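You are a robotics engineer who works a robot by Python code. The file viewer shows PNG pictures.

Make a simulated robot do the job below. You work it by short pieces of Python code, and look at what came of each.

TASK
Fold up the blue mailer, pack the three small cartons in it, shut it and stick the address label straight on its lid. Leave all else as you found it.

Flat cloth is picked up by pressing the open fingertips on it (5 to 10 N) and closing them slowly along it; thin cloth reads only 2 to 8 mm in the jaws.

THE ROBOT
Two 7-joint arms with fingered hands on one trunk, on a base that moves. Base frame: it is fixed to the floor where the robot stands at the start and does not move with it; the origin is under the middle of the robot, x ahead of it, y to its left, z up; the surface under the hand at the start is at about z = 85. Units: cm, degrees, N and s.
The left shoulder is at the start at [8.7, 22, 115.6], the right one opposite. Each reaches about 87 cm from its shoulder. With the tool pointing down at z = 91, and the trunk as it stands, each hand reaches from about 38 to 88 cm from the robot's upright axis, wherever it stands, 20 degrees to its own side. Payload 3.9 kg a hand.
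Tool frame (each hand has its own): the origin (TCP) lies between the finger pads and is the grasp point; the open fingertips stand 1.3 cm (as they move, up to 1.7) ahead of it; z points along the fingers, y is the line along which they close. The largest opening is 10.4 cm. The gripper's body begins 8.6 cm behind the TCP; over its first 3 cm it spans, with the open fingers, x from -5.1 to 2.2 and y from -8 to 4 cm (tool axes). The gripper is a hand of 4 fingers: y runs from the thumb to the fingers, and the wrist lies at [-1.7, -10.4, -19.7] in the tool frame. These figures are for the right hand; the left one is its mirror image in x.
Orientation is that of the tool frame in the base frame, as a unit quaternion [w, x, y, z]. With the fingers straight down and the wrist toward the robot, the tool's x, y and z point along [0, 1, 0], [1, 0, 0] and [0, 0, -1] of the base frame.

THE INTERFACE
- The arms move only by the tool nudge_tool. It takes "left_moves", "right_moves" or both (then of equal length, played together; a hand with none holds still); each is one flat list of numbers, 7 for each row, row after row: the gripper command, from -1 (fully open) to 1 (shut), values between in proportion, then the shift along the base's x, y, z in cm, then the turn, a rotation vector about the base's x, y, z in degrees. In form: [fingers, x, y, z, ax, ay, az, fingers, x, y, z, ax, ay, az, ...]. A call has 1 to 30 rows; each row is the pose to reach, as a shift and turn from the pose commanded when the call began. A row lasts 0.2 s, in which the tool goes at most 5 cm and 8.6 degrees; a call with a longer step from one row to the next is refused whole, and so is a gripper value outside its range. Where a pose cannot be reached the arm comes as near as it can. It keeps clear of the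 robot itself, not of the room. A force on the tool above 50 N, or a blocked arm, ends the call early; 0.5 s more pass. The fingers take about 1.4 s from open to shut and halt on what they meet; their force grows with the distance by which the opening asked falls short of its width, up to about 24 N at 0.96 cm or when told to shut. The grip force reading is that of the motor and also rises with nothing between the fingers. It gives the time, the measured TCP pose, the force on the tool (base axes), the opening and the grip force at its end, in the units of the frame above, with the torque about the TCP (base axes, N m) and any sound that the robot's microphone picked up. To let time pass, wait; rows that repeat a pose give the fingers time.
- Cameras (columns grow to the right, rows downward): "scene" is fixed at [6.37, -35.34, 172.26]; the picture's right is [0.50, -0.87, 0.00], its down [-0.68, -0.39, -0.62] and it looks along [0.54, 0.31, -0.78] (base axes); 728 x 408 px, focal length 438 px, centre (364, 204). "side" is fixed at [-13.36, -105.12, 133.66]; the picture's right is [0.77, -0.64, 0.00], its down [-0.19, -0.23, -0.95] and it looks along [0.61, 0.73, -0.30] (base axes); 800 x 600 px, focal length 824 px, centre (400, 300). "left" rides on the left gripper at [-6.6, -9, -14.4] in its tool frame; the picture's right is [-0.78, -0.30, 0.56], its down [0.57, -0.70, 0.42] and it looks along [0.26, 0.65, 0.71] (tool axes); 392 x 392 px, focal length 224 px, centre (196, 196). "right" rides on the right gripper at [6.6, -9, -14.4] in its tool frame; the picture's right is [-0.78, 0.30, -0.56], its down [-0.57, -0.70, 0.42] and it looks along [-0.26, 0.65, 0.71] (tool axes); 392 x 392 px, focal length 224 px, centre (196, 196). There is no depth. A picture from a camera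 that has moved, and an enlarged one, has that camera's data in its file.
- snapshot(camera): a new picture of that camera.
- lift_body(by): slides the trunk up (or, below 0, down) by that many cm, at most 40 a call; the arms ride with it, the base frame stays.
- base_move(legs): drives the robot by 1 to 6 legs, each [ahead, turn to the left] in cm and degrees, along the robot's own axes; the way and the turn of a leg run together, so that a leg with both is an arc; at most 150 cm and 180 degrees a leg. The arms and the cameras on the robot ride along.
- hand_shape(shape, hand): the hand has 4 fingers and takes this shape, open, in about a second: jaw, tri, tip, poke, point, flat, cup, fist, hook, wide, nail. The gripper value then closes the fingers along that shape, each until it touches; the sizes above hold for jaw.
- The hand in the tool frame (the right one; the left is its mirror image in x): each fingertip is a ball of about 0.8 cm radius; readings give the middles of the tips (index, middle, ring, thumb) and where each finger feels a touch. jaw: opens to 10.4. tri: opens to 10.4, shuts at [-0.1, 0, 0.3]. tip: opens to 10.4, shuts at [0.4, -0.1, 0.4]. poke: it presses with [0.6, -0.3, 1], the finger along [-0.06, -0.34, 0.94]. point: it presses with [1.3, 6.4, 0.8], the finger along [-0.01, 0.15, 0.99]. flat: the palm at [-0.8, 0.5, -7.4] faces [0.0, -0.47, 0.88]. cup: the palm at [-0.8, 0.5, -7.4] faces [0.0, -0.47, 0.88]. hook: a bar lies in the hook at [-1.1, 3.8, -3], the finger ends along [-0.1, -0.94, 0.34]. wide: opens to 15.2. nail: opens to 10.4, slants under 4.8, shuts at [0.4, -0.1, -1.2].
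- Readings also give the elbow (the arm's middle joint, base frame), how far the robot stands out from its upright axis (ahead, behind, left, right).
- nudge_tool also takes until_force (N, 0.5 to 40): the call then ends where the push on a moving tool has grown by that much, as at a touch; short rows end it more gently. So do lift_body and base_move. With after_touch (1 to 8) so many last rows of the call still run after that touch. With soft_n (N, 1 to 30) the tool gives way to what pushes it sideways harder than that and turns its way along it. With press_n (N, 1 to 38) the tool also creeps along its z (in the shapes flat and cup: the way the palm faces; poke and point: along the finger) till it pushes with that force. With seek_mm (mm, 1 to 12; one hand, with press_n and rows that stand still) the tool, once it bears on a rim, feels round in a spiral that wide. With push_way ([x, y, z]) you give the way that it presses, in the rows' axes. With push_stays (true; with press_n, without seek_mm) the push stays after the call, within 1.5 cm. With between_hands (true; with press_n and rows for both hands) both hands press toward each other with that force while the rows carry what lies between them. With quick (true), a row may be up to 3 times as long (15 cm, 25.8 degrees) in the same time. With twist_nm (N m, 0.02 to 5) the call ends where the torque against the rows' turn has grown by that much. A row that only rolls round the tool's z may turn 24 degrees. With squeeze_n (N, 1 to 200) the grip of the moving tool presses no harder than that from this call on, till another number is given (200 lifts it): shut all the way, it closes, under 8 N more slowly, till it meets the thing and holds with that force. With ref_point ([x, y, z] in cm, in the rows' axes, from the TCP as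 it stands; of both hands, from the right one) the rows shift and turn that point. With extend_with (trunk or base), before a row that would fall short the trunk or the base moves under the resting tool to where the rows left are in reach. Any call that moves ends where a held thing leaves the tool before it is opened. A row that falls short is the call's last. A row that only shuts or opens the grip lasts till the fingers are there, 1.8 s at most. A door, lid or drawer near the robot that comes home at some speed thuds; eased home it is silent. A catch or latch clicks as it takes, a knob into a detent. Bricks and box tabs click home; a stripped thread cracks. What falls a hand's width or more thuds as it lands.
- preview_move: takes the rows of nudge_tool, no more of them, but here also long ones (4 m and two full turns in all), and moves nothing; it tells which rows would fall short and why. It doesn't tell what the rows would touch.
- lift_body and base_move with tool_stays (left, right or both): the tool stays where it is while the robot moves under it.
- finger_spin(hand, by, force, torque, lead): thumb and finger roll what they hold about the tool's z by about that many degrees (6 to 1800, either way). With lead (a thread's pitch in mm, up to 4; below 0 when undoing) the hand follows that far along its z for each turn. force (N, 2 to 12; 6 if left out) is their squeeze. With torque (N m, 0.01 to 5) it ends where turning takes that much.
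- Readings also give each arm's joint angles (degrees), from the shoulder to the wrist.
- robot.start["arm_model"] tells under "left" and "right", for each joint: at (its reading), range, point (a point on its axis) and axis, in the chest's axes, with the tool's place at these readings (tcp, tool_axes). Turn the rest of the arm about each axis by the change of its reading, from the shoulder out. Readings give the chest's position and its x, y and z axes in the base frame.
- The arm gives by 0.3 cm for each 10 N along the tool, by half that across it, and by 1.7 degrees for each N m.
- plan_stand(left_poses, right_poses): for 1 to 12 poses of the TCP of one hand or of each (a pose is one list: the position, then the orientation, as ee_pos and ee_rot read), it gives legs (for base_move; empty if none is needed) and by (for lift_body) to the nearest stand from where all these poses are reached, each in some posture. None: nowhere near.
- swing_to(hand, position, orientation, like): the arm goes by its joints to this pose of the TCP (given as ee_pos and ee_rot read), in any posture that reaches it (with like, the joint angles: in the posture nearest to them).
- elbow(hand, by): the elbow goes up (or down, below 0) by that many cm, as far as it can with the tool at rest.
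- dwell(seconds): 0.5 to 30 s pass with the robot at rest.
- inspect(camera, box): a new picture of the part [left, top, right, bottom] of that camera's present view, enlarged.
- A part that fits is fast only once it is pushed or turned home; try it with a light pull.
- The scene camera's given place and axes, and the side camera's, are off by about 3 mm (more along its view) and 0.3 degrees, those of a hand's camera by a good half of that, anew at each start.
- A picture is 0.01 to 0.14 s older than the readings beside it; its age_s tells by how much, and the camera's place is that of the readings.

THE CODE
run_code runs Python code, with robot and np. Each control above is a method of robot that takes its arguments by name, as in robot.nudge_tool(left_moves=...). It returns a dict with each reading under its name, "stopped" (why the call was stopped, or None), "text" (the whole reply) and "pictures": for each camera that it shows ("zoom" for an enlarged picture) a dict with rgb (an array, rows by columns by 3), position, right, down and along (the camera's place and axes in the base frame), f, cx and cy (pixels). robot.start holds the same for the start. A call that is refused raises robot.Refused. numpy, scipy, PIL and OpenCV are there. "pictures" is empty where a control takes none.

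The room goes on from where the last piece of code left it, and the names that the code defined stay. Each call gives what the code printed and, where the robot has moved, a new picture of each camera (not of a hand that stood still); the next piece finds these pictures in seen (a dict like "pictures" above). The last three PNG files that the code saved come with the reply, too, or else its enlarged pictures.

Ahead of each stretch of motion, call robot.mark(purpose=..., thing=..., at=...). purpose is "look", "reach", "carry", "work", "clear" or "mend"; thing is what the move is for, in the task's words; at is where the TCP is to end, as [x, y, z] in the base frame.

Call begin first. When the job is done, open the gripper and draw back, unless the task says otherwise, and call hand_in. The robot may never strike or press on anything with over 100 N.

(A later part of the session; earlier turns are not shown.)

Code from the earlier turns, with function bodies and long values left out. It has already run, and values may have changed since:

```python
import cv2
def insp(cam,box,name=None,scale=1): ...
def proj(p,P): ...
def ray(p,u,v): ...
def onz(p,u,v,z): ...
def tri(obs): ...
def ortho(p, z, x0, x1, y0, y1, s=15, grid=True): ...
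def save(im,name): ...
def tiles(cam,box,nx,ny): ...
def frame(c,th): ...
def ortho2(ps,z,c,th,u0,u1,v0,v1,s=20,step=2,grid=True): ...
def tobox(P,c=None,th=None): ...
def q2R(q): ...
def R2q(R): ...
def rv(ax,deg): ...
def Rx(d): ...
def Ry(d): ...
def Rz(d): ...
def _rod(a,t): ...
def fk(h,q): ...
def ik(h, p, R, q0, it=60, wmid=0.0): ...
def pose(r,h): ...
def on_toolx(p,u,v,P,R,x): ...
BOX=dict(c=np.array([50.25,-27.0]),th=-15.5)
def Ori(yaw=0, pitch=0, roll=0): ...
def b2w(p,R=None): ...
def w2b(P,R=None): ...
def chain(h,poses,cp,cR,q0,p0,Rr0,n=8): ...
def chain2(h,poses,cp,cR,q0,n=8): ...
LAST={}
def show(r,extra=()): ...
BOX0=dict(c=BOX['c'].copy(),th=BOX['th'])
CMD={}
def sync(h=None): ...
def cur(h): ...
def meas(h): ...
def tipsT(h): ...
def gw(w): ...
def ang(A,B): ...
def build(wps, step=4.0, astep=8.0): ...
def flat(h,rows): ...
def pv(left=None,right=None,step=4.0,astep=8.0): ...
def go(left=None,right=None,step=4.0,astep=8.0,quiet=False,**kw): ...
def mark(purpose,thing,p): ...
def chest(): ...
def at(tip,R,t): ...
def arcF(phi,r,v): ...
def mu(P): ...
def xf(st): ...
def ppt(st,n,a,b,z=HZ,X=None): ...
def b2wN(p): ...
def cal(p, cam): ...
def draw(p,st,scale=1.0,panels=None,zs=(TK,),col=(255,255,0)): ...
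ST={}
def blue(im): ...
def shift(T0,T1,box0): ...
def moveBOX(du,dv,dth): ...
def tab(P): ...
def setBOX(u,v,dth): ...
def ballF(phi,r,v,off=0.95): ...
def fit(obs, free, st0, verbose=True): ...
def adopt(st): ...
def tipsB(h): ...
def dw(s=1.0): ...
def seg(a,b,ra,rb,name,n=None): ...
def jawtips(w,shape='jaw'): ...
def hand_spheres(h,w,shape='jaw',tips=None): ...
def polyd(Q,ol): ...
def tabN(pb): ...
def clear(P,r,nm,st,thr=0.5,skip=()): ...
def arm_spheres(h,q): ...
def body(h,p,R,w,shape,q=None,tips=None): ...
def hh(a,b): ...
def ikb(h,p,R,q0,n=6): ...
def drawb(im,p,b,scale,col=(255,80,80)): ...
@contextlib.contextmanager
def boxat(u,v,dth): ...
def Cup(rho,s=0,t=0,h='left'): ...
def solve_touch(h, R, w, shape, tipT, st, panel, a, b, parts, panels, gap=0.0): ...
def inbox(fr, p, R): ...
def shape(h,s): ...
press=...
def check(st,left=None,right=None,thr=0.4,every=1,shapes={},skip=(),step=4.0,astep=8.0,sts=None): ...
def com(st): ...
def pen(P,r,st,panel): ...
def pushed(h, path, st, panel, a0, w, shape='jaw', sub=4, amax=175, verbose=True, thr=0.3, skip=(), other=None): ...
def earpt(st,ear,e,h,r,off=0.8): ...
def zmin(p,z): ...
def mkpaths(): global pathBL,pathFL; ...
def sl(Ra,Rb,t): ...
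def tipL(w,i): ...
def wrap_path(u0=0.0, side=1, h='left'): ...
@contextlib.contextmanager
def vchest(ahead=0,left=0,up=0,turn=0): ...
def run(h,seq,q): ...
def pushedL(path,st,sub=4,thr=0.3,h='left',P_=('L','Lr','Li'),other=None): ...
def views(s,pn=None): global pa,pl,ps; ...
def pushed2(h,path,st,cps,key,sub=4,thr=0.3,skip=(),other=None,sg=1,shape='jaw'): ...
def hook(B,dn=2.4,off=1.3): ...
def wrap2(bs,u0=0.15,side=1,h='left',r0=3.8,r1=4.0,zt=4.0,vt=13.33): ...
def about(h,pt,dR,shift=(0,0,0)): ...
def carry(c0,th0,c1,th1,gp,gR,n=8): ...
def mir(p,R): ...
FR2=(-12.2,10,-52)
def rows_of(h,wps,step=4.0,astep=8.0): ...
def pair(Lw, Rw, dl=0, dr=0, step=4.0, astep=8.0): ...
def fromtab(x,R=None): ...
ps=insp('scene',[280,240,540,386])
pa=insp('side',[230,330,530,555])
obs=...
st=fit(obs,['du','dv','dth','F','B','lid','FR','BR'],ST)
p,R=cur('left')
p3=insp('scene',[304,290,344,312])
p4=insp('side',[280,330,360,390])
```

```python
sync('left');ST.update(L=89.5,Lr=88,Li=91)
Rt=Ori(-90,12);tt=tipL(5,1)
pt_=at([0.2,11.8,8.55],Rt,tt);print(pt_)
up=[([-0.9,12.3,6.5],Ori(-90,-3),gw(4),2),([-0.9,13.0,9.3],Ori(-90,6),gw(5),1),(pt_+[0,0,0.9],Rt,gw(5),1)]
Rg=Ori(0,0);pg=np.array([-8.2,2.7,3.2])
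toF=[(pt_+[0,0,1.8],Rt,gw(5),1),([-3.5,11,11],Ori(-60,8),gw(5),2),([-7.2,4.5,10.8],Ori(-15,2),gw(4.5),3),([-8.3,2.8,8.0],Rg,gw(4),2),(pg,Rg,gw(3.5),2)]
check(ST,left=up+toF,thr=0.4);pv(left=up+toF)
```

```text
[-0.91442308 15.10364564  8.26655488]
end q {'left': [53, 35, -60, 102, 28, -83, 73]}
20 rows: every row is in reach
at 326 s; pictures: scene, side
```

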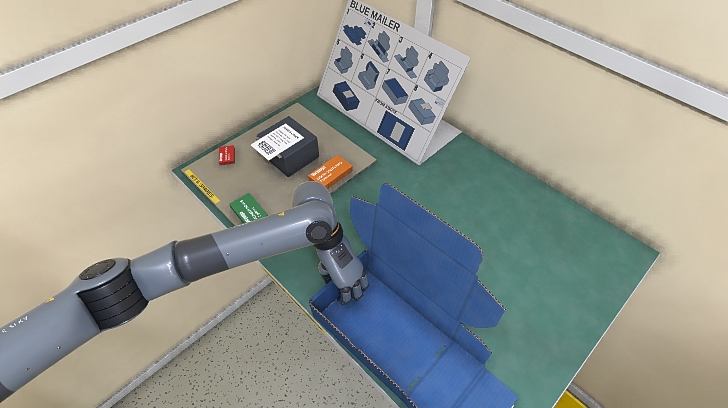

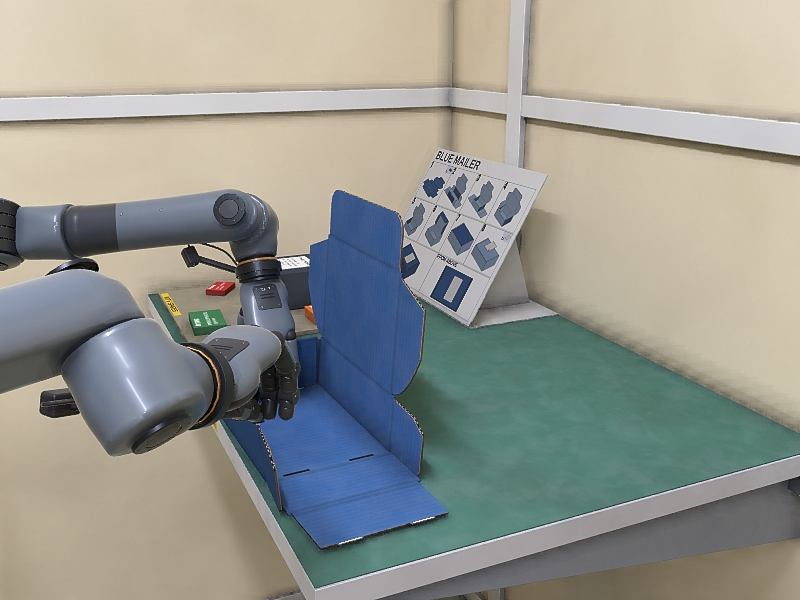

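```python
mark('work','blue mailer left wall (press its top down)',pt_)
r=go(left=up,quiet=True)
if not r['stopped']:
    r=go(left=[(pt_+[0,0,0.1],Rt,None,2),(pt_+[0,0,0.1],Rt,None,3)],press_n=12,push_way=[0,0,-1],quiet=True)
show(r)
p3=insp('scene',[304,290,344,312]);save(cv2.resize(p3['rgb'],None,fx=1.5,fy=1.5,interpolation=cv2.INTER_CUBIC),'c.png')
p4=insp('side',[280,330,360,390]);save(p4['rgb'],'b.png')
```

```text
t 328.4 stopped: None
left p [-0.88 14.92  8.13] F [-1.   1.2 13.3] w 4.99 g 0.0 q [ 61  35 -27  55  98 -86 -68]
    tips [[-1.93, 11.63, 8.52], [0.14, 11.62, 8.57], [2.31, 11.65, 8.96], [-0.92, 18.12, 7.07]]
right p [-12.77 -25.44  15.63] F [-0.   0.6 -0.3] w 0.0 g 23.8 q [ 16  90 -15 113 135 -28 -48]
    tips [[-12.85, -24.52, 15.49], [-11.62, -25.86, 15.43], [-10.37, -27.28, 15.81], [-12.62, -25.57, 15.51]]
  > left_mean force : [0.03, 0.83, 12.8]
  > left_touch : [[-1.0, 3.2, 1.09], [0.86, 3.12, 1.18], None, None]
  > right_mean force : [-0.2, -0.02, -0.02]
  > left joints allow a turn about the tool's z of : [10.0, -200.0]
at 328 s; pictures: scene, left, side, c.png, b.png
```

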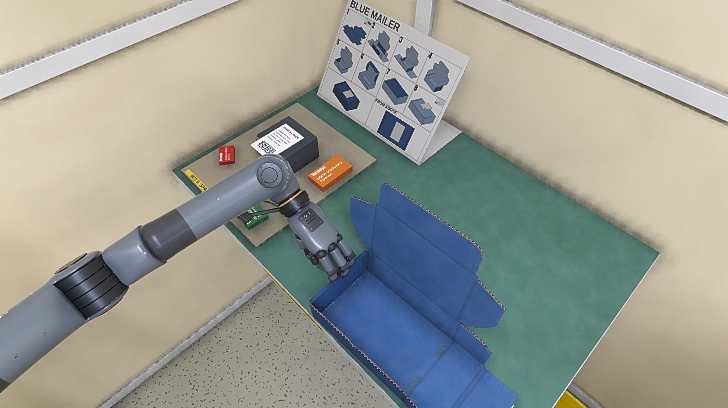

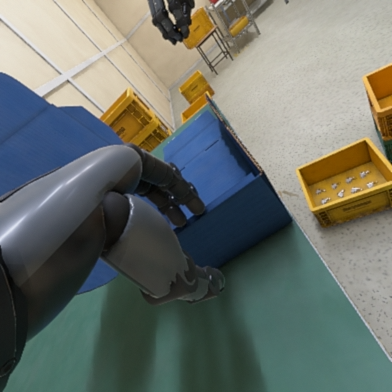

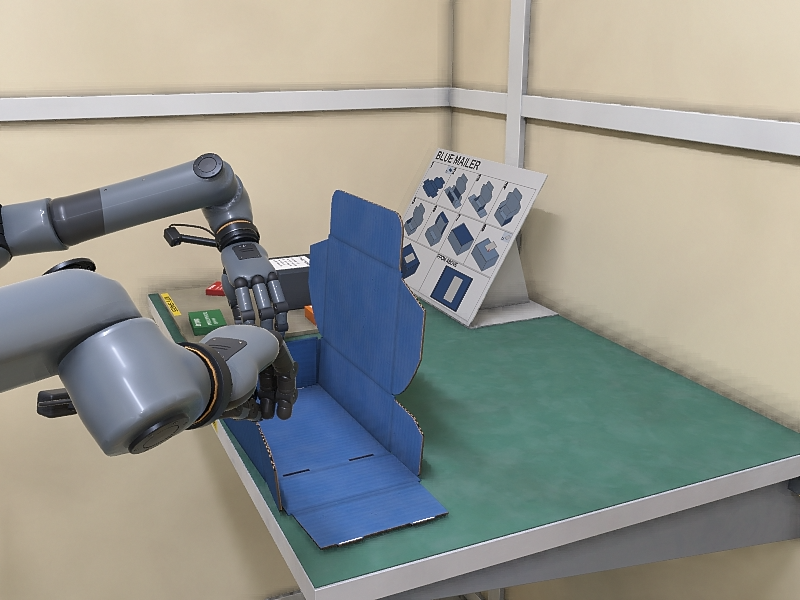

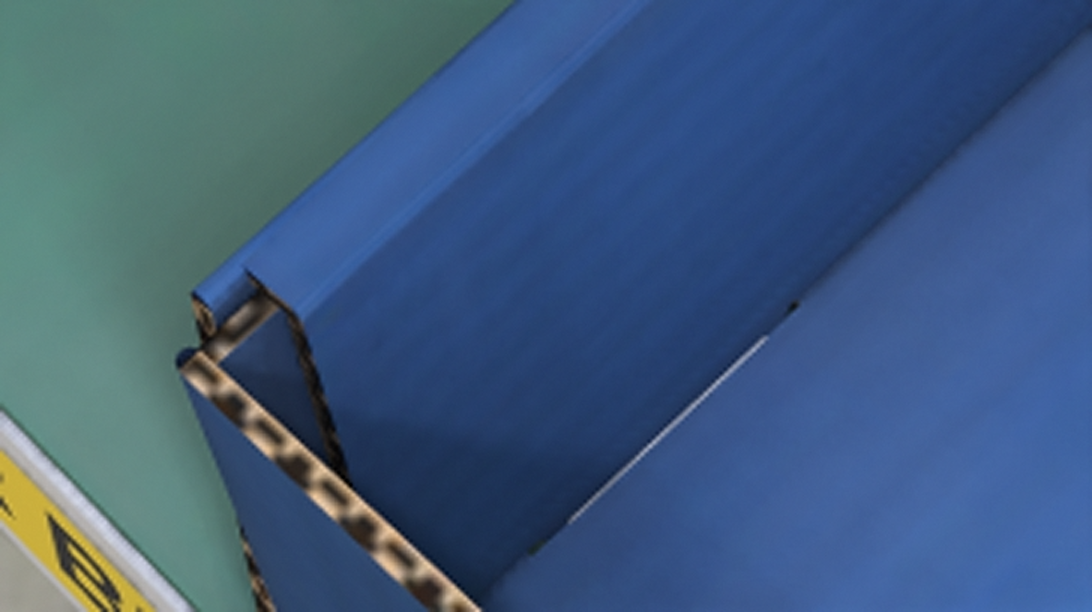

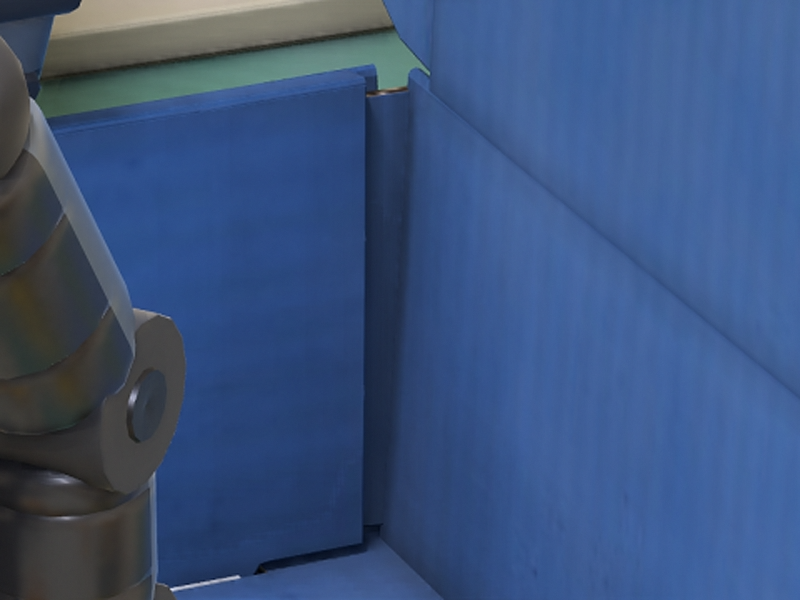

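```python
def unpress(h,N):
    P,Q=pose(LAST,h);CMD[h]=(P-[0,0,0.06*N],Q)
unpress('left',12.5)
mark('reach','blue mailer front wall (to turn the box)',pg)
r=go(left=toF,quiet=True)
print(r['stopped'],np.round(meas('left')[0],2))
if not r['stopped']:
    r=go(left=[(pg,Rg,1,1)],squeeze_n=18)
c0=tab(b2w([0,0,0]))[:2];th0=BOX['th']-BOX0['th'];gp,gR=cur('left')
cw=carry(c0,th0,FR2[:2],FR2[2]-1.5,gp+[0,0,0.1],gR,n=12)
print(np.round(run('left',cw,np.array(LAST['left_joint angles']))[-1],1))
```

```text
None [-8.18  2.69  3.29]
t 333.7 stopped: None
left p [-8.19  2.68  3.32] F [-0.8  0.4  0.2] w 0.02 g 18.5 q [ 48  30 -53 100  24 -86  67]
    tips [[-7.64, 1.97, 3.09], [-7.62, 3.82, 2.98], [-7.68, 5.62, 3.15], [-9.13, 2.68, 3.06]]
right p [-12.59 -25.49  15.66] F [-0.6 -0.9 -0.6] w 0.0 g 23.7 q [ 16  90 -14 113 135 -28 -48]
    tips [[-12.66, -24.57, 15.52], [-11.43, -25.91, 15.45], [-10.18, -27.32, 15.84], [-12.43, -25.62, 15.54]]
  > left_mean force : [0.21, -0.04, 0.11]
  > left_touch : [[-0.67, -0.02, 0.39], [1.06, 0.04, 0.38], [2.9, 0.01, 0.1], [0.04, -0.2, 0.2]]
  > right_mean force : [-0.08, 0.09, -0.09]
  > left joints allow a turn about the tool's z of : [140.0, -50.0]
[ 52.4  48.1 -44.4  84.8  79.2 -61.4 -17.5   0. ]
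at 334 s; pictures: scene, left, side
```

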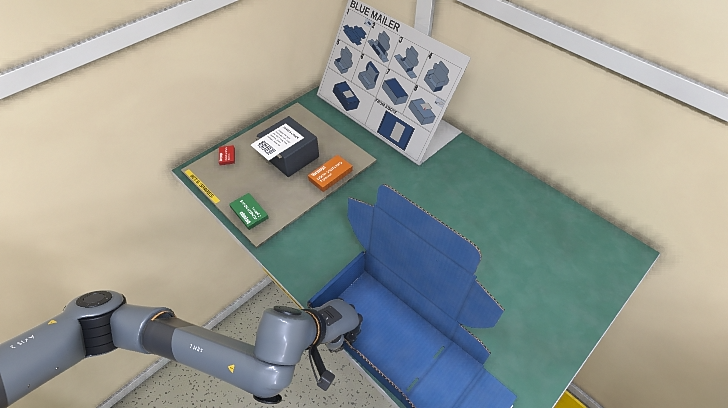

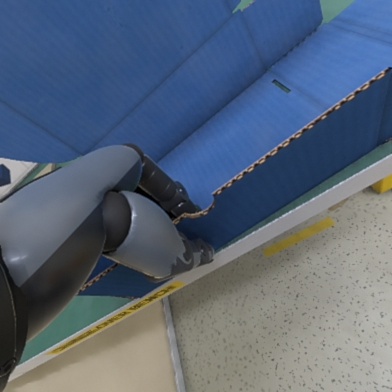

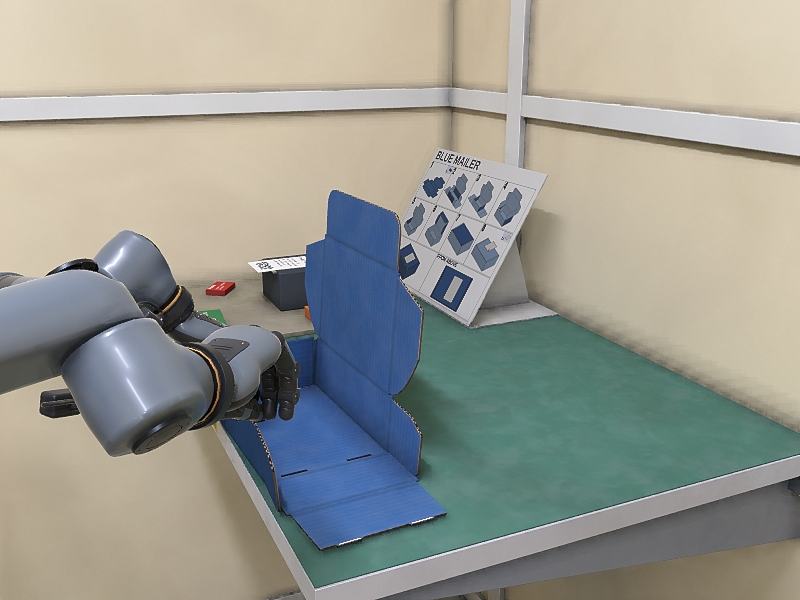

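```python
mark('carry','blue mailer (turn its right side to the edge)',cw[-1][0])
r=go(left=[(a,b,1,1) for a,b in cw],quiet=True)
setBOX(FR2[0]-0.2,FR2[1]+0.25,FR2[2]);show(r)
ps=insp('scene',[200,190,588,408]);save(draw(ps,ST,2),'a.png')
pa=insp('side',[130,190,500,467]);save(draw(pa,ST,1.5),'b.png')
```

```text
t 336.5 stopped: None
left p [-7.9   3.02  3.21] F [ 0.4  0.7 -0.1] w 0.02 g 17.7 q [ 51  46 -41  84  77 -65 -18]
    tips [[-7.27, 2.32, 2.89], [-7.36, 4.08, 2.76], [-7.52, 6.06, 3.2], [-8.68, 3.04, 2.91]]
right p [ 19.17 -29.34  15.65] F [ 0.2 -0.1 -0.7] w 0.0 g 23.7 q [ 16  90 -14 113 135 -28 -48]
    tips [[18.37, -28.86, 15.51], [20.18, -28.64, 15.44], [22.06, -28.45, 15.83], [19.36, -29.29, 15.53]]
  > left_touch : [[-0.8, 0.21, 0.38], [0.96, -0.13, 0.34], [2.99, -0.34, -0.02], [0.14, -0.19, 0.2]]
  > left joints allow a turn about the tool's z of : [50.0, -160.0]
at 337 s; pictures: scene, left, side, a.png, b.png
```

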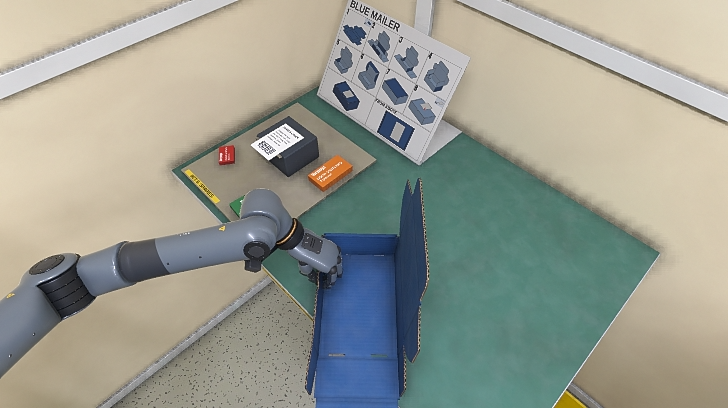

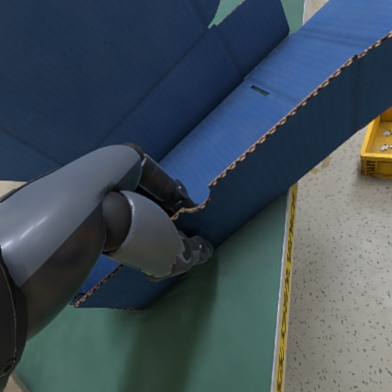

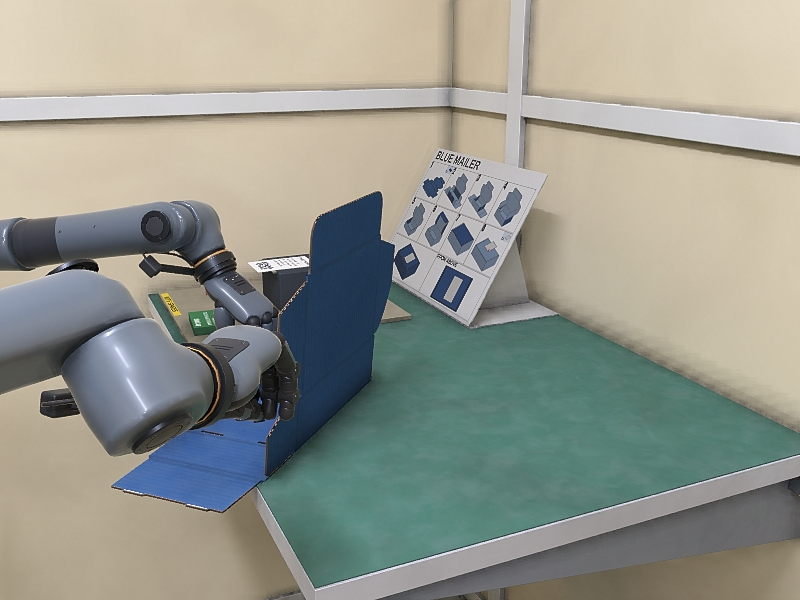

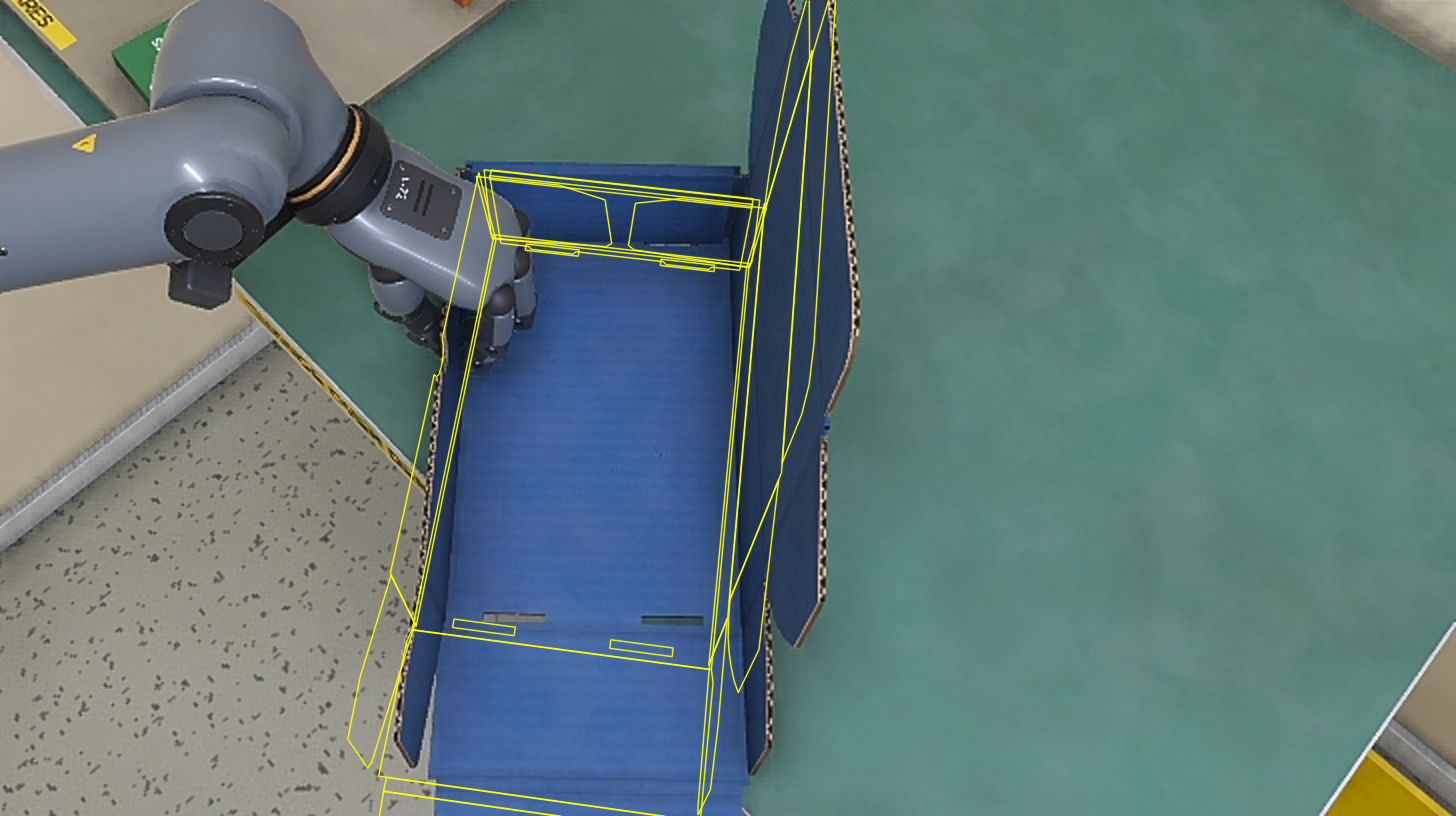

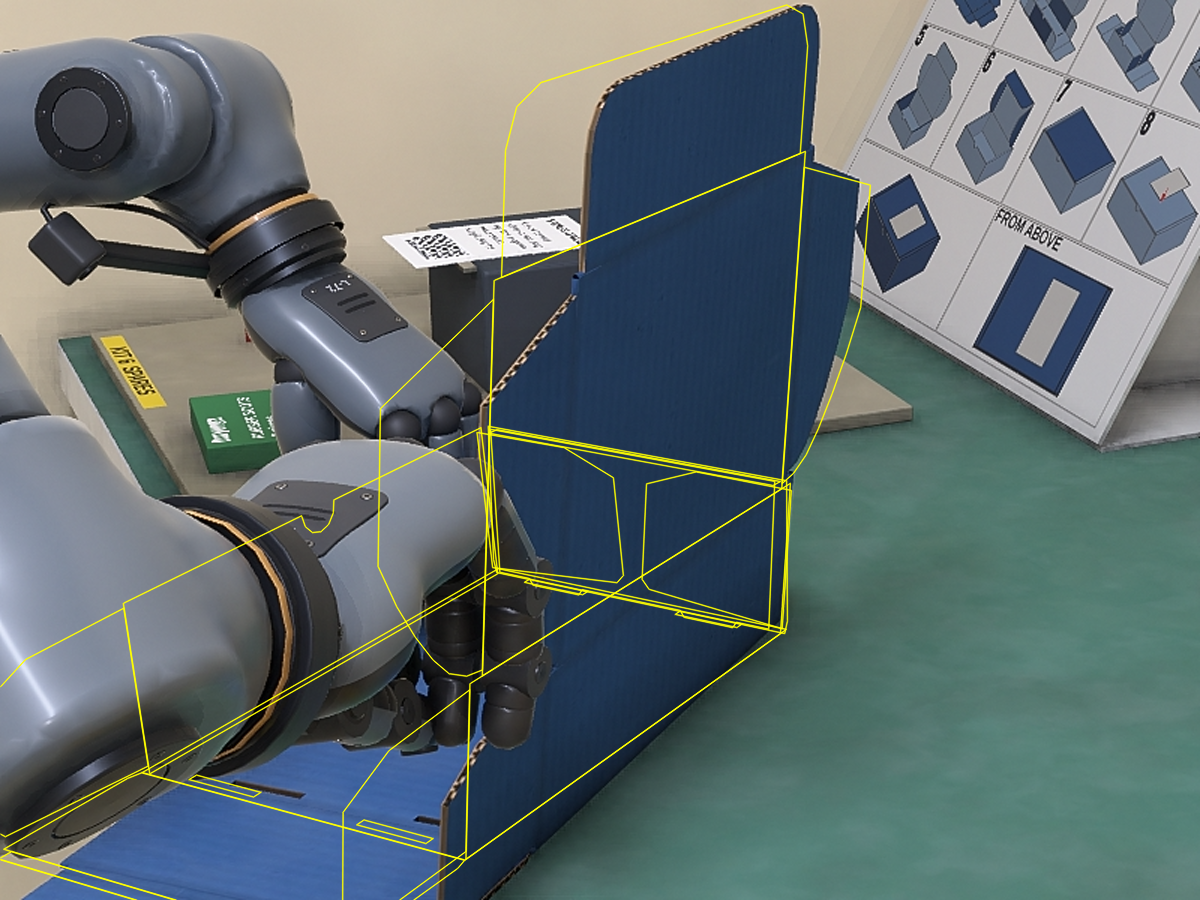

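```python
obs=[(ps,2,514,618,'base',-4.2,-11.72,0.3),(ps,2,672,621,'base',4.2,-11.72,0.3),(ps,2,466,162,'L',-8.1,19.75,0),(ps,2,740,168,'L',8.1,19.75,0),(ps,2,823,603,'DR',27.95,-17.7,0.15),(ps,2,798,646,'DR',22.15,-17.7,0.15),(ps,2,827,422,'lid',30.85,-11.3,0.15),(ps,2,770,745,'BR',13.5,-19.6,0.15),(ps,2,752,773,'BR',8.7,-19.6,0.15),(ps,2,398,742,'FR',-13.5,-19.6,0.15),(ps,2,414,766,'FR',-8.7,-19.6,0.15),(ps,2,748,782,'R',8.1,-19.75,0.3),(ps,2,429,777,'R',-8.1,-19.75,0.3),
(pa,1.5,577,277,'lid',30.85,-11.3,0.15),(pa,1.5,812,148,'lid',30.85,11.3,0.1),(pa,1.5,485,403,'DR',27.95,-17.7,0.15),(pa,1.5,858,178,'DL',27.95,17.7,0.1),(pa,1.5,444,803,'BR',13.5,-19.6,0.15)]
s0=dict(ST);s0['dth']=7
st=fit(obs,['du','dv','dth','F','B','lid','FR','BR'],s0);adopt(st)
save(draw(ps,ST,2),'a.png');print(np.round(meas('left')[0],2),np.round(tipsB('left'),2),np.round(meas('left')[1],2))
```

```text
{'du': 0.11, 'dv': 1.12, 'dth': 6.63, 'F': 86.69, 'B': 83.99, 'lid': 0.71, 'FR': -6.01, 'BR': -0.84} res [0.02 0.06 0.12 0.16 0.12 0.04 0.18 0.13 0.11 0.04 0.15 0.16 0.06 0.22 0.36 0.1  0.33 0.02]
box in table frame [-11.45  10.85] -45.4 robot in box frame [-44.1 -56.   29.8]
[-7.74  2.82  3.21] [[-7.2   2.05  2.89]
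 [-7.09  3.81  2.76]
 [-7.01  5.79  3.2 ]
 [-8.52  2.92  2.91]] [[ 0.14  0.99 -0.01]
 [ 0.99 -0.14 -0.01]
 [-0.01 -0.01 -1.  ]]
at 337 s; pictures: a.png
```

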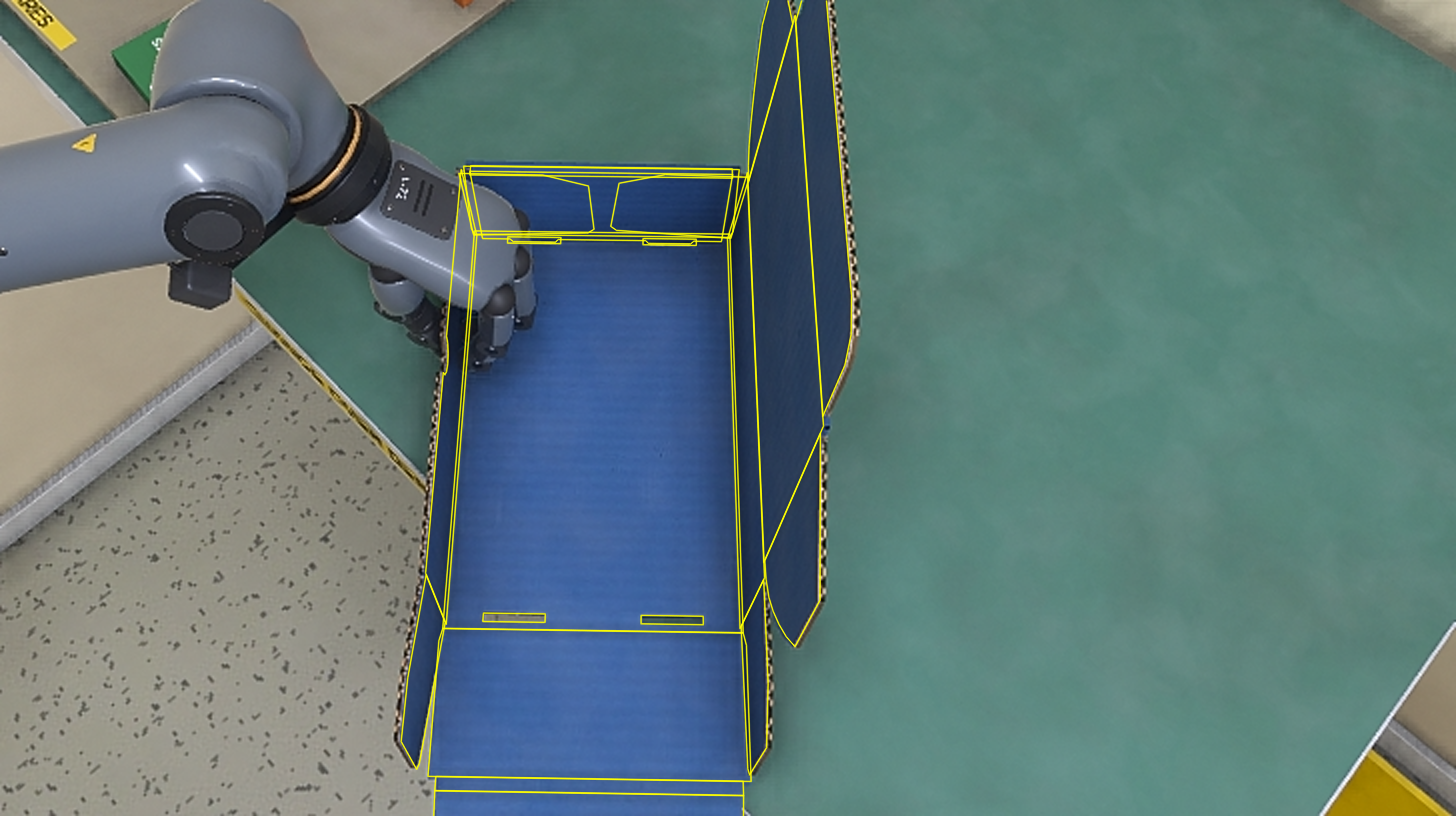

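```python
TIr=np.array([0.7,0.48,0.45]);TRr=np.array([-3.03,0.47,0.09])
pathBR=[];pathFR=[]
for e,yaw,ro,T,h_,r_,db,off in[(-16,108,10,TIr,3.2,5.6,0,.8),(20,106,10,TIr,3.0,5.6,4,.8),(45,103,8,TIr,2.8,5.7,4,.8),(70,98,4,TIr,2.6,6.2,2,.8),(95,90,0,TRr,2.8,3.2,0,.8),(118,86,0,TRr,2.8,4.3,0,.9),(139,82,0,TRr,2.8,4.9,0,.9)]:
    s=dict(ST);s['B']+=db;R=Ori(yaw,42,ro);pathBR.append((zmin(at(earpt(s,'BR',e,h_,r_,off),R,T),3.0),R))
for e,yaw,ro,T,h_,r_,db,off in[(-21,76,-8,TRr,3.2,5.6,0,.8),(20,78,-8,TRr,3.0,5.6,4,.8),(45,80,-6,TRr,2.8,5.7,4,.8),(70,84,-3,TRr,2.6,6.2,2,.8),(95,90,0,TIr,2.8,3.2,0,.7),(118,94,0,TIr,2.8,4.3,0,.65),(139,98,0,TIr,2.8,4.9,0,.65)]:
    s=dict(ST);s['F']+=db-1;R=Ori(yaw,42,ro);pathFR.append((zmin(at(earpt(s,'FR',e,h_,r_,off),R,T),3.0),R))
Rh3=Ori(-3,-3);ph3=np.array([-7.6,2.9,1.45])
qL,ep,er=ikb('left',ph3,Rh3,np.array(LAST['left_joint angles']));bL=body('left',ph3,Rh3,7.6,'jaw',qL)
print(np.round(qL),clear(*bL,ST,0.6))
_=pushed('right',pathBR,ST,'BR',0,0,other=bL)
s1=dict(ST);s1['BR']=82
_=pushed('right',pathFR,s1,'FR',-6,0,other=bL)
Rb=pathBR[0][1];Ra=cur('right')[1]
Rw=[([15,-23.5,9],sl(Ra,Rb,.6),1,3),([12.3,-19.5,4.3],Rb,1,2),(pathBR[0][0],Rb,1,1)]
Lw=[(np.array([-7.75,2.85,3.0]),sl(cur('left')[1],Rh3,.5),gw(4),3),(ph3+[0,0,0.9],Rh3,gw(7.6),3)]
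PR=pair(Lw,Rw);check(ST,**PR,thr=0.4,skip=('F',));pv(**PR)
```

```text
[ 51.  45. -44.  84.  72. -63. -11.] {('middle3', 'base'): -0.3, ('ring3', 'base'): 0.1, ('index3', 'base'): -0.2, ('middle3', 'table'): -0.0, ('ring3', 'table'): 0.4, ('index3', 'table'): 0.1}
0 [ 11.6 -17.6   3. ] BR 0 index3 gap 1.5 at [ 11.4 -17. ] {}  [31, 39, -17, 79, 113, -53, -58] (21.1, 'index3', 'index1')
1 [  7.9 -18.1   3.1] BR 23.5 index3 gap 0.0 at [ 11.1 -17.5] {}  [24, 39, -17, 92, 106, -46, -51] (19.6, 'index3', 'index1')
2 [  5.5 -17.3   3. ] BR 48.5 index3 gap 0.0 at [ 10.8 -17.7] {}  [21, 40, -21, 99, 99, -38, -45] (17.8, 'index3', 'index1')
3 [  3.4 -15.6   3.1] BR 72.5 index3 gap 0.0 at [ 10.6 -18.3] {}  [20, 41, -28, 106, 81, -26, -30] (15.6, 'index3', 'index1')
4 [  2.  -13.2   3. ] BR 99.0 ring2 gap 0.0 at [ 12.7 -15.4] {}  [16, 30, -30, 107, 45, -25, -10] (12.7, 'index3', 'index1')
5 [  0.9 -11.2   3.1] BR 119.0 ring2 gap 0.0 at [ 12.7 -16.6] {}  [15, 20, -29, 105, 31, -28, -5] (10.5, 'index3', 'index1')
6 [ 1.2 -9.1  3.1] BR 139.0 ring3 gap 0.0 at [ 11.  -17.1] {}  [16, 12, -27, 101, 22, -29, -3] (8.5, 'index3', 'index2')
0 [-14.1 -16.6   3. ] FR -6 ring3 gap 1.5 at [-11.9 -17.1] {} IK [68, 48, -89, 129, 161, 67, -88] (13.1, 'index1', 'camera')
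1 [ -9.9 -17.5   3. ] FR 23.0 ring2 gap 0.0 at [-13.3 -17.4] {}  [68, 56, -89, 129, 161, 57, -86] (14.5, 'index1', 'camera')
2 [ -7.6 -16.7   3. ] FR 48.5 ring2 gap 0.0 at [-13.1 -17.7] {}  [69, 59, -89, 126, 161, 50, -82] (14.8, 'index1', 'camera')
3 [ -5.6 -15.2   3. ] FR 73.0 ring2 gap 0.0 at [-12.8 -18.3] {}  [73, 60, -92, 121, 157, 41, -72] (14.4, 'middle2', 'index1')
4 [ -4.2 -13.3   3.2] FR 101.0 index3 gap 0.0 at [-11.1 -15.2] {}  [76, 60, -94, 116, 148, 31, -60] (12.3, 'middle3', 'index1')
5 [ -3.3 -11.4   3.3] FR 123.0 index3 gap 0.0 at [-11.1 -16.4] {}  [77, 57, -95, 110, 140, 25, -52] (10.3, 'middle3', 'index1')
6 [-3.6 -9.5  3.2] FR 143.0 index3 gap 0.0 at [-11.1 -17. ] {}  [75, 54, -92, 106, 133, 19, -47] (8.3, 'middle3', 'index1')
end q {'left': [52, 45, -44, 84, 72, -64, -11], 'right': [29, 33, -11, 80, 105, -57, -56]}
6 rows: every row is in reach
at 337 s; pictures: scene, side
```

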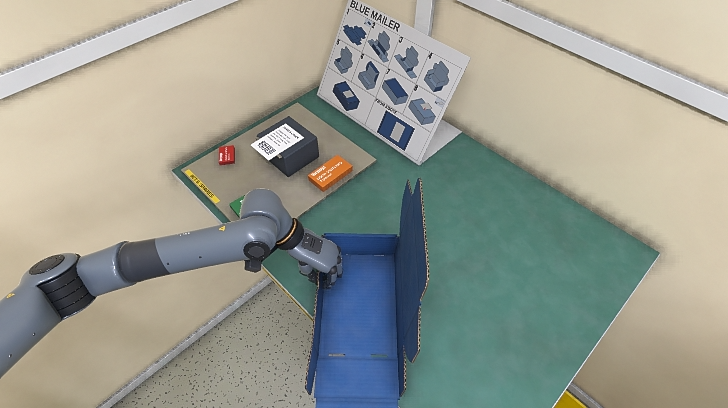

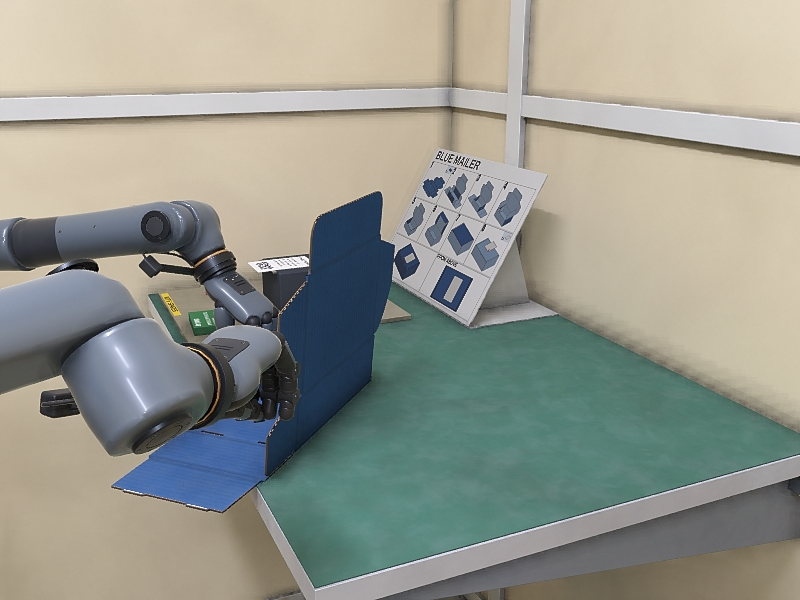

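```python
mark('reach','blue mailer back-right ear',pathBR[0][0])
r=go(**PR,quiet=True,squeeze_n=200)
ok=not r['stopped']
if ok:
    r=press('left',22,n=5,dz=0.7,quiet=True);show(r);ok=not r['stopped']
if ok:
    mark('work','blue mailer back-right ear (fold it in)',pathBR[-1][0])
    r=go(right=[(p,R,None,2 if i<3 or i==5 else 1) for i,(p,R) in enumerate(pathBR[1:])])
s=dict(ST);s['BR']=139
ps=insp('scene',[260,270,506,408]);save(draw(ps,s,1.6),'a.png')
```

```text
t 340.1 stopped: None
left p [-7.62  2.97  1.5 ] F [-3.2  0.3 21.5] w 7.48 g 0.0 q [ 50  45 -42  84  72 -62 -12]
    tips [[-3.24, 1.64, 0.93], [-3.15, 3.83, 1.08], [-2.94, 6.16, 1.36], [-12.27, 3.19, 1.32]]
right p [ 11.4  -17.5    2.85] F [-0.3 -0.7  0.4] w 0.0 g 24.0 q [ 36  46 -29  77 127 -47 -64]
    tips [[10.54, -17.12, 2.91], [12.26, -16.66, 2.53], [14.14, -16.25, 2.58], [11.56, -17.41, 2.7]]
  > left_mean force : [-0.53, 2.14, 18.85]
  > left_still pressing with : 22
  > left_touch : [[-1.6, 5.03, 1.17], [1.03, 4.36, 1.21], None, None]
  > right_mean force : [-0.28, 0.05, -0.25]
  > left joints allow a turn about the tool's z of : [50.0, -150.0]
t 343.8 stopped: None
left p [-7.85  2.96  1.62] F [-6.6 -0.6 22.8] w 7.32 g 0.0 q [ 50  45 -43  84  71 -62 -12]
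    tips [[-3.47, 1.66, 1.1], [-3.22, 3.86, 1.13], [-3.17, 6.14, 1.5], [-12.5, 3.2, 1.44]]
right p [ 1.3  -8.83  2.85] F [-0.9 -0.6 -0.1] w 0.0 g 23.9 q [ 77  52 -94 102 154  31 -61]
    tips [[0.69, -8.11, 2.79], [2.57, -8.41, 2.92], [4.32, -8.91, 3.14], [1.5, -8.82, 2.74]]
  > left_still pressing with : 22
  > left_touch : [None, [1.0, 4.58, 1.31], None, None]
  > right_touch : [None, None, [-3.71, 2.08, -0.62], None]
  > right joints allow a turn about the tool's z of : [10.0, -320.0]
at 344 s; pictures: scene, right, left, side, a.png
```

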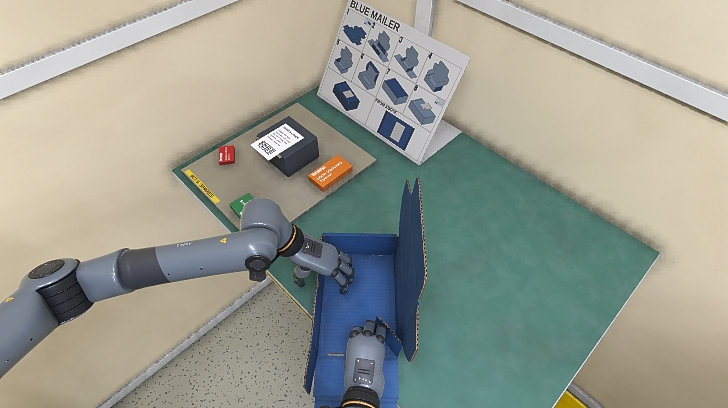

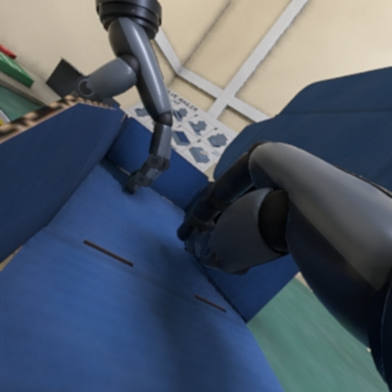

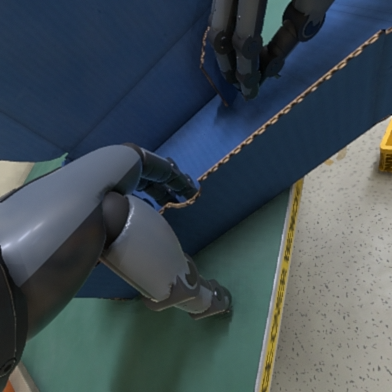

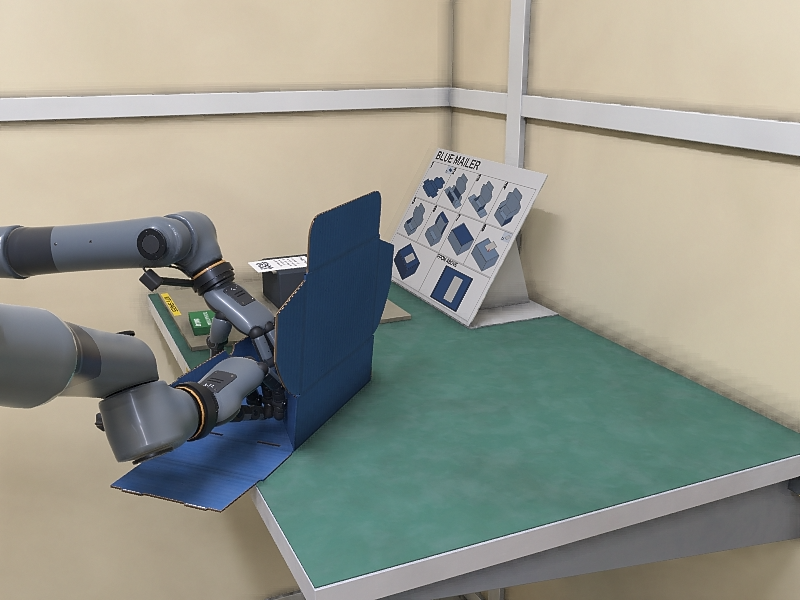

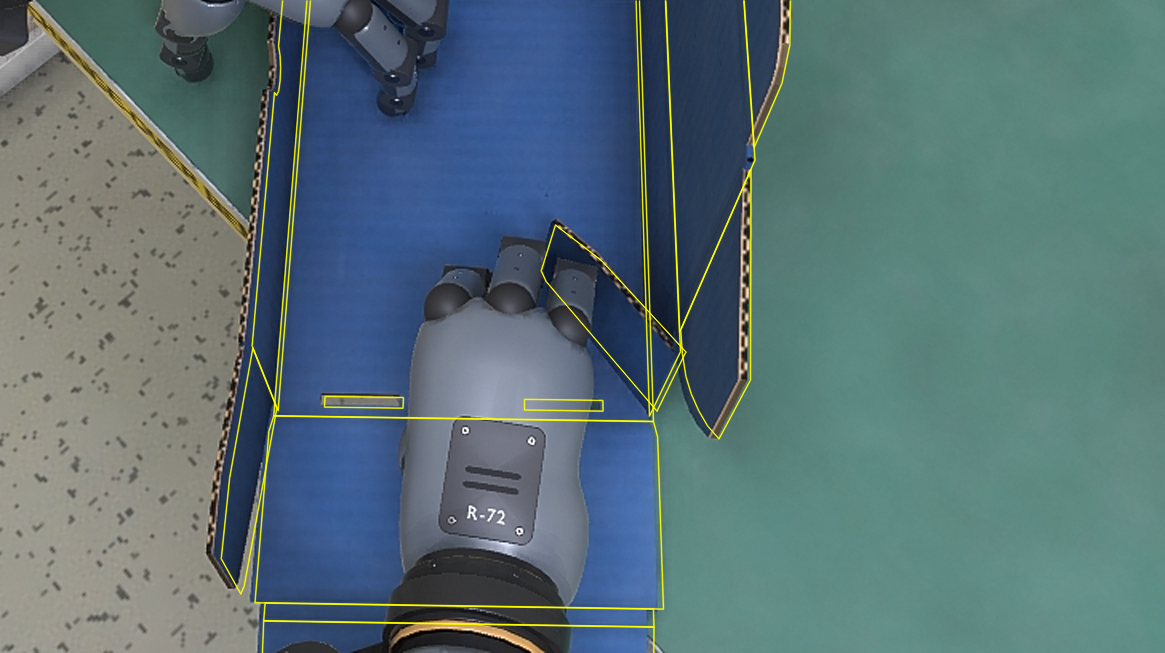

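```python
ST['BR']=82;ST['F']=84.5
Rf=pathFR[0][1];Rc=pathBR[6][1]
transR=[([0.8,-11.6,3.2],Rc,None,1),([0.3,-15.2,3.3],sl(Rc,Rf,.15),None,1),([-2.2,-19.5,3.3],sl(Rc,Rf,.35),None,2),([-6.5,-22.2,3.2],sl(Rc,Rf,.55),None,2),([-11.5,-22.0,3.1],sl(Rc,Rf,.8),None,2),([-14.2,-19.8,3],Rf,None,1),(pathFR[0][0],Rf,None,1)]
WPr=wrap_path(side=-1,h='right');W2r=wrap2([88,98,110,122,135,148,160,170],u0=-0.15+0.3,side=-1,h='right')
Rc2=pathFR[6][1];Rp_0=WPr[0][1]
outR=[([-3.3,-12,3.4],Rc2,None,1),([-2.5,-15.8,3.6],sl(Rc2,Rp_0,.2),None,1),([-1.8,-23,3.7],sl(Rc2,Rp_0,.5),gw(0.5),2),([-1.3,-28.5,3.2],sl(Rc2,Rp_0,.8),gw(3),2),([-1.1,-32,0.6],Rp_0,gw(6),2),([-1.1,-33.0,-2.6],Rp_0,gw(8),2),(WPr[1][0]+[0,0,-0.4],WPr[1][1],gw(8),1),(WPr[2][0]+[0,0,-0.7],WPr[2][1],gw(8),1)]
A=transR+[(p,R,None,1) for p,R in pathFR[1:]]
pv(right=A)
allR=A+outR+[(p,R,gw(w),1) for p,R,w,l in WPr[3:14]]+[(p,R,gw(w),1) for p,R,w,l in W2r]
pv(right=allR)
o=run('right',[(np.array(a[0],float),a[1]) for a in allR],np.array(LAST['right_joint angles']));print(np.round(o[::2]).astype(int))
print(LAST['right_elbow'])
```

```text
17 rows: every row is in reach
49 rows: every row is in reach
[[  78   57  -96  108  152   33  -59    0]
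 [  77   67 -100  126  152   44  -64    0]
 [  71   60  -96  137  158   63  -80    0]
 [  61   49  -82  128  161   63  -94    1]
 [  66   59  -86  125  161   48  -84    0]
 [  74   59  -93  114  148   29  -60    0]
 [  74   54  -91  104  132   18  -46    0]
 [  68   65  -90  116  126   22  -45    0]
 [  49   86  -86  133  102   32  -34    0]
 [  34   84  -85  128   85   39  -27    0]
 [  31   73  -82  118   82   39  -27    0]
 [  34   81  -76  129   91   35  -31    0]
 [  40   79  -71  130  106   30  -39    0]
 [  46   71  -69  124  117   28  -46    0]
 [  50   65  -69  119  120   27  -49    0]
 [  51   60  -70  113  120   26  -49    0]
 [  76   60  -90  110  147   24  -57    0]
 [ 104   51 -117  106  156   25  -42    0]
 [ 122   34 -137  102  155   18  -16    0]
 [ 126   26 -141   97  135    3   12    0]]
[-5.65, -46.86, 115.13]
at 344 s; pictures: scene, side
```

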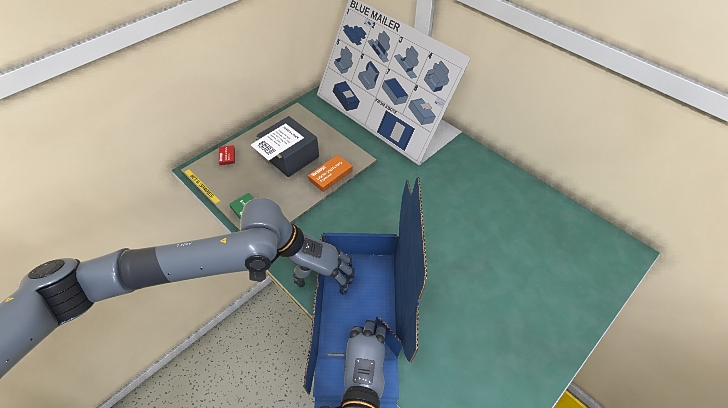

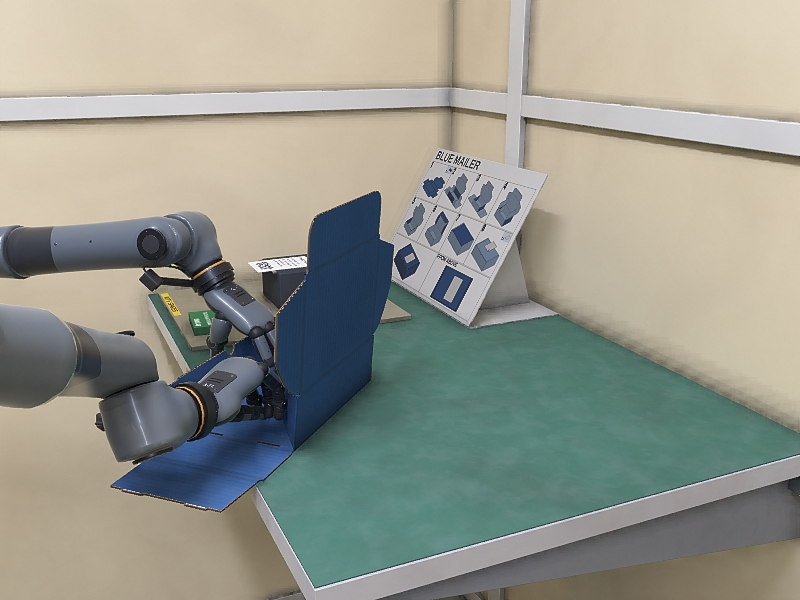

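```python
check(ST,right=A,thr=0.5,skip=('FR','BR'))
mark('reach','blue mailer front-right ear',pathFR[0][0])
r=go(right=transR,quiet=True);show(r)
if not r['stopped'] and np.linalg.norm(meas('right')[0]-pathFR[0][0])<0.7:
    mark('work','blue mailer front-right ear (fold it in)',pathFR[-1][0])
    pe=pathFR[6][0]+[0.1,-0.1,0]
    r=go(right=[(p,R,None,2 if i<3 else 1) for i,(p,R) in enumerate(pathFR[1:6])]+[(pe,pathFR[6][1],None,2)])
s=dict(ST);s['FR']=140
ps=insp('scene',[260,270,506,408]);save(draw(ps,s,1.6),'a.png')
```

```text
10.0 ('right', 'IK', np.float64(0.6))
10.5 ('right', 'IK', np.float64(0.6))
11.0 ('right', 'IK', np.float64(0.6))
11.5 ('right', 'IK', np.float64(0.5))
12.0 ('right', 'IK', np.float64(0.3))
end q {'right': [74, 54, -92, 104, 132, 19, -46]}
t 346.3 stopped: None
left p [-7.85  2.96  1.65] F [-7.6  0.3 22.9] w 7.4 g 0.0 q [ 50  45 -42  84  71 -62 -12]
    tips [[-3.47, 1.66, 1.14], [-3.22, 3.86, 1.17], [-3.16, 6.14, 1.55], [-12.5, 3.2, 1.46]]
right p [-14.   -16.39   2.68] F [0.6 0.  0. ] w 0.0 g 23.8 q [ 72  47 -92 128 164  67 -85]
    tips [[-14.51, -15.61, 2.53], [-12.71, -16.1, 2.91], [-10.98, -16.74, 3.31], [-13.78, -16.4, 2.59]]
  > left_still pressing with : 22
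  > left_touch : [None, [0.96, 4.61, 1.31], None, None]
  > right joints allow a turn about the tool's z of : [120.0, -170.0]
t 349.5 stopped: None
left p [-7.82  2.98  1.67] F [-6.1  0.9 21.5] w 7.41 g 0.0 q [ 50  45 -42  84  71 -62 -12]
    tips [[-3.44, 1.67, 1.16], [-3.07, 3.88, 1.21], [-3.13, 6.15, 1.56], [-12.47, 3.21, 1.48]]
right p [-3.43 -9.34  2.9 ] F [ 1.  -0.7 -0.2] w 0.0 g 23.6 q [ 68  54 -84 103 138  14 -56]
    tips [[-4.21, -8.82, 2.84], [-2.33, -8.58, 2.97], [-0.45, -8.52, 3.11], [-3.24, -9.27, 2.79]]
  > left_still pressing with : 22
  > left_touch : [None, [1.0, 4.67, 1.32], None, None]
  > right joints allow a turn about the tool's z of : [30.0, -360.0]
at 350 s; pictures: scene, right, side, a.png
```

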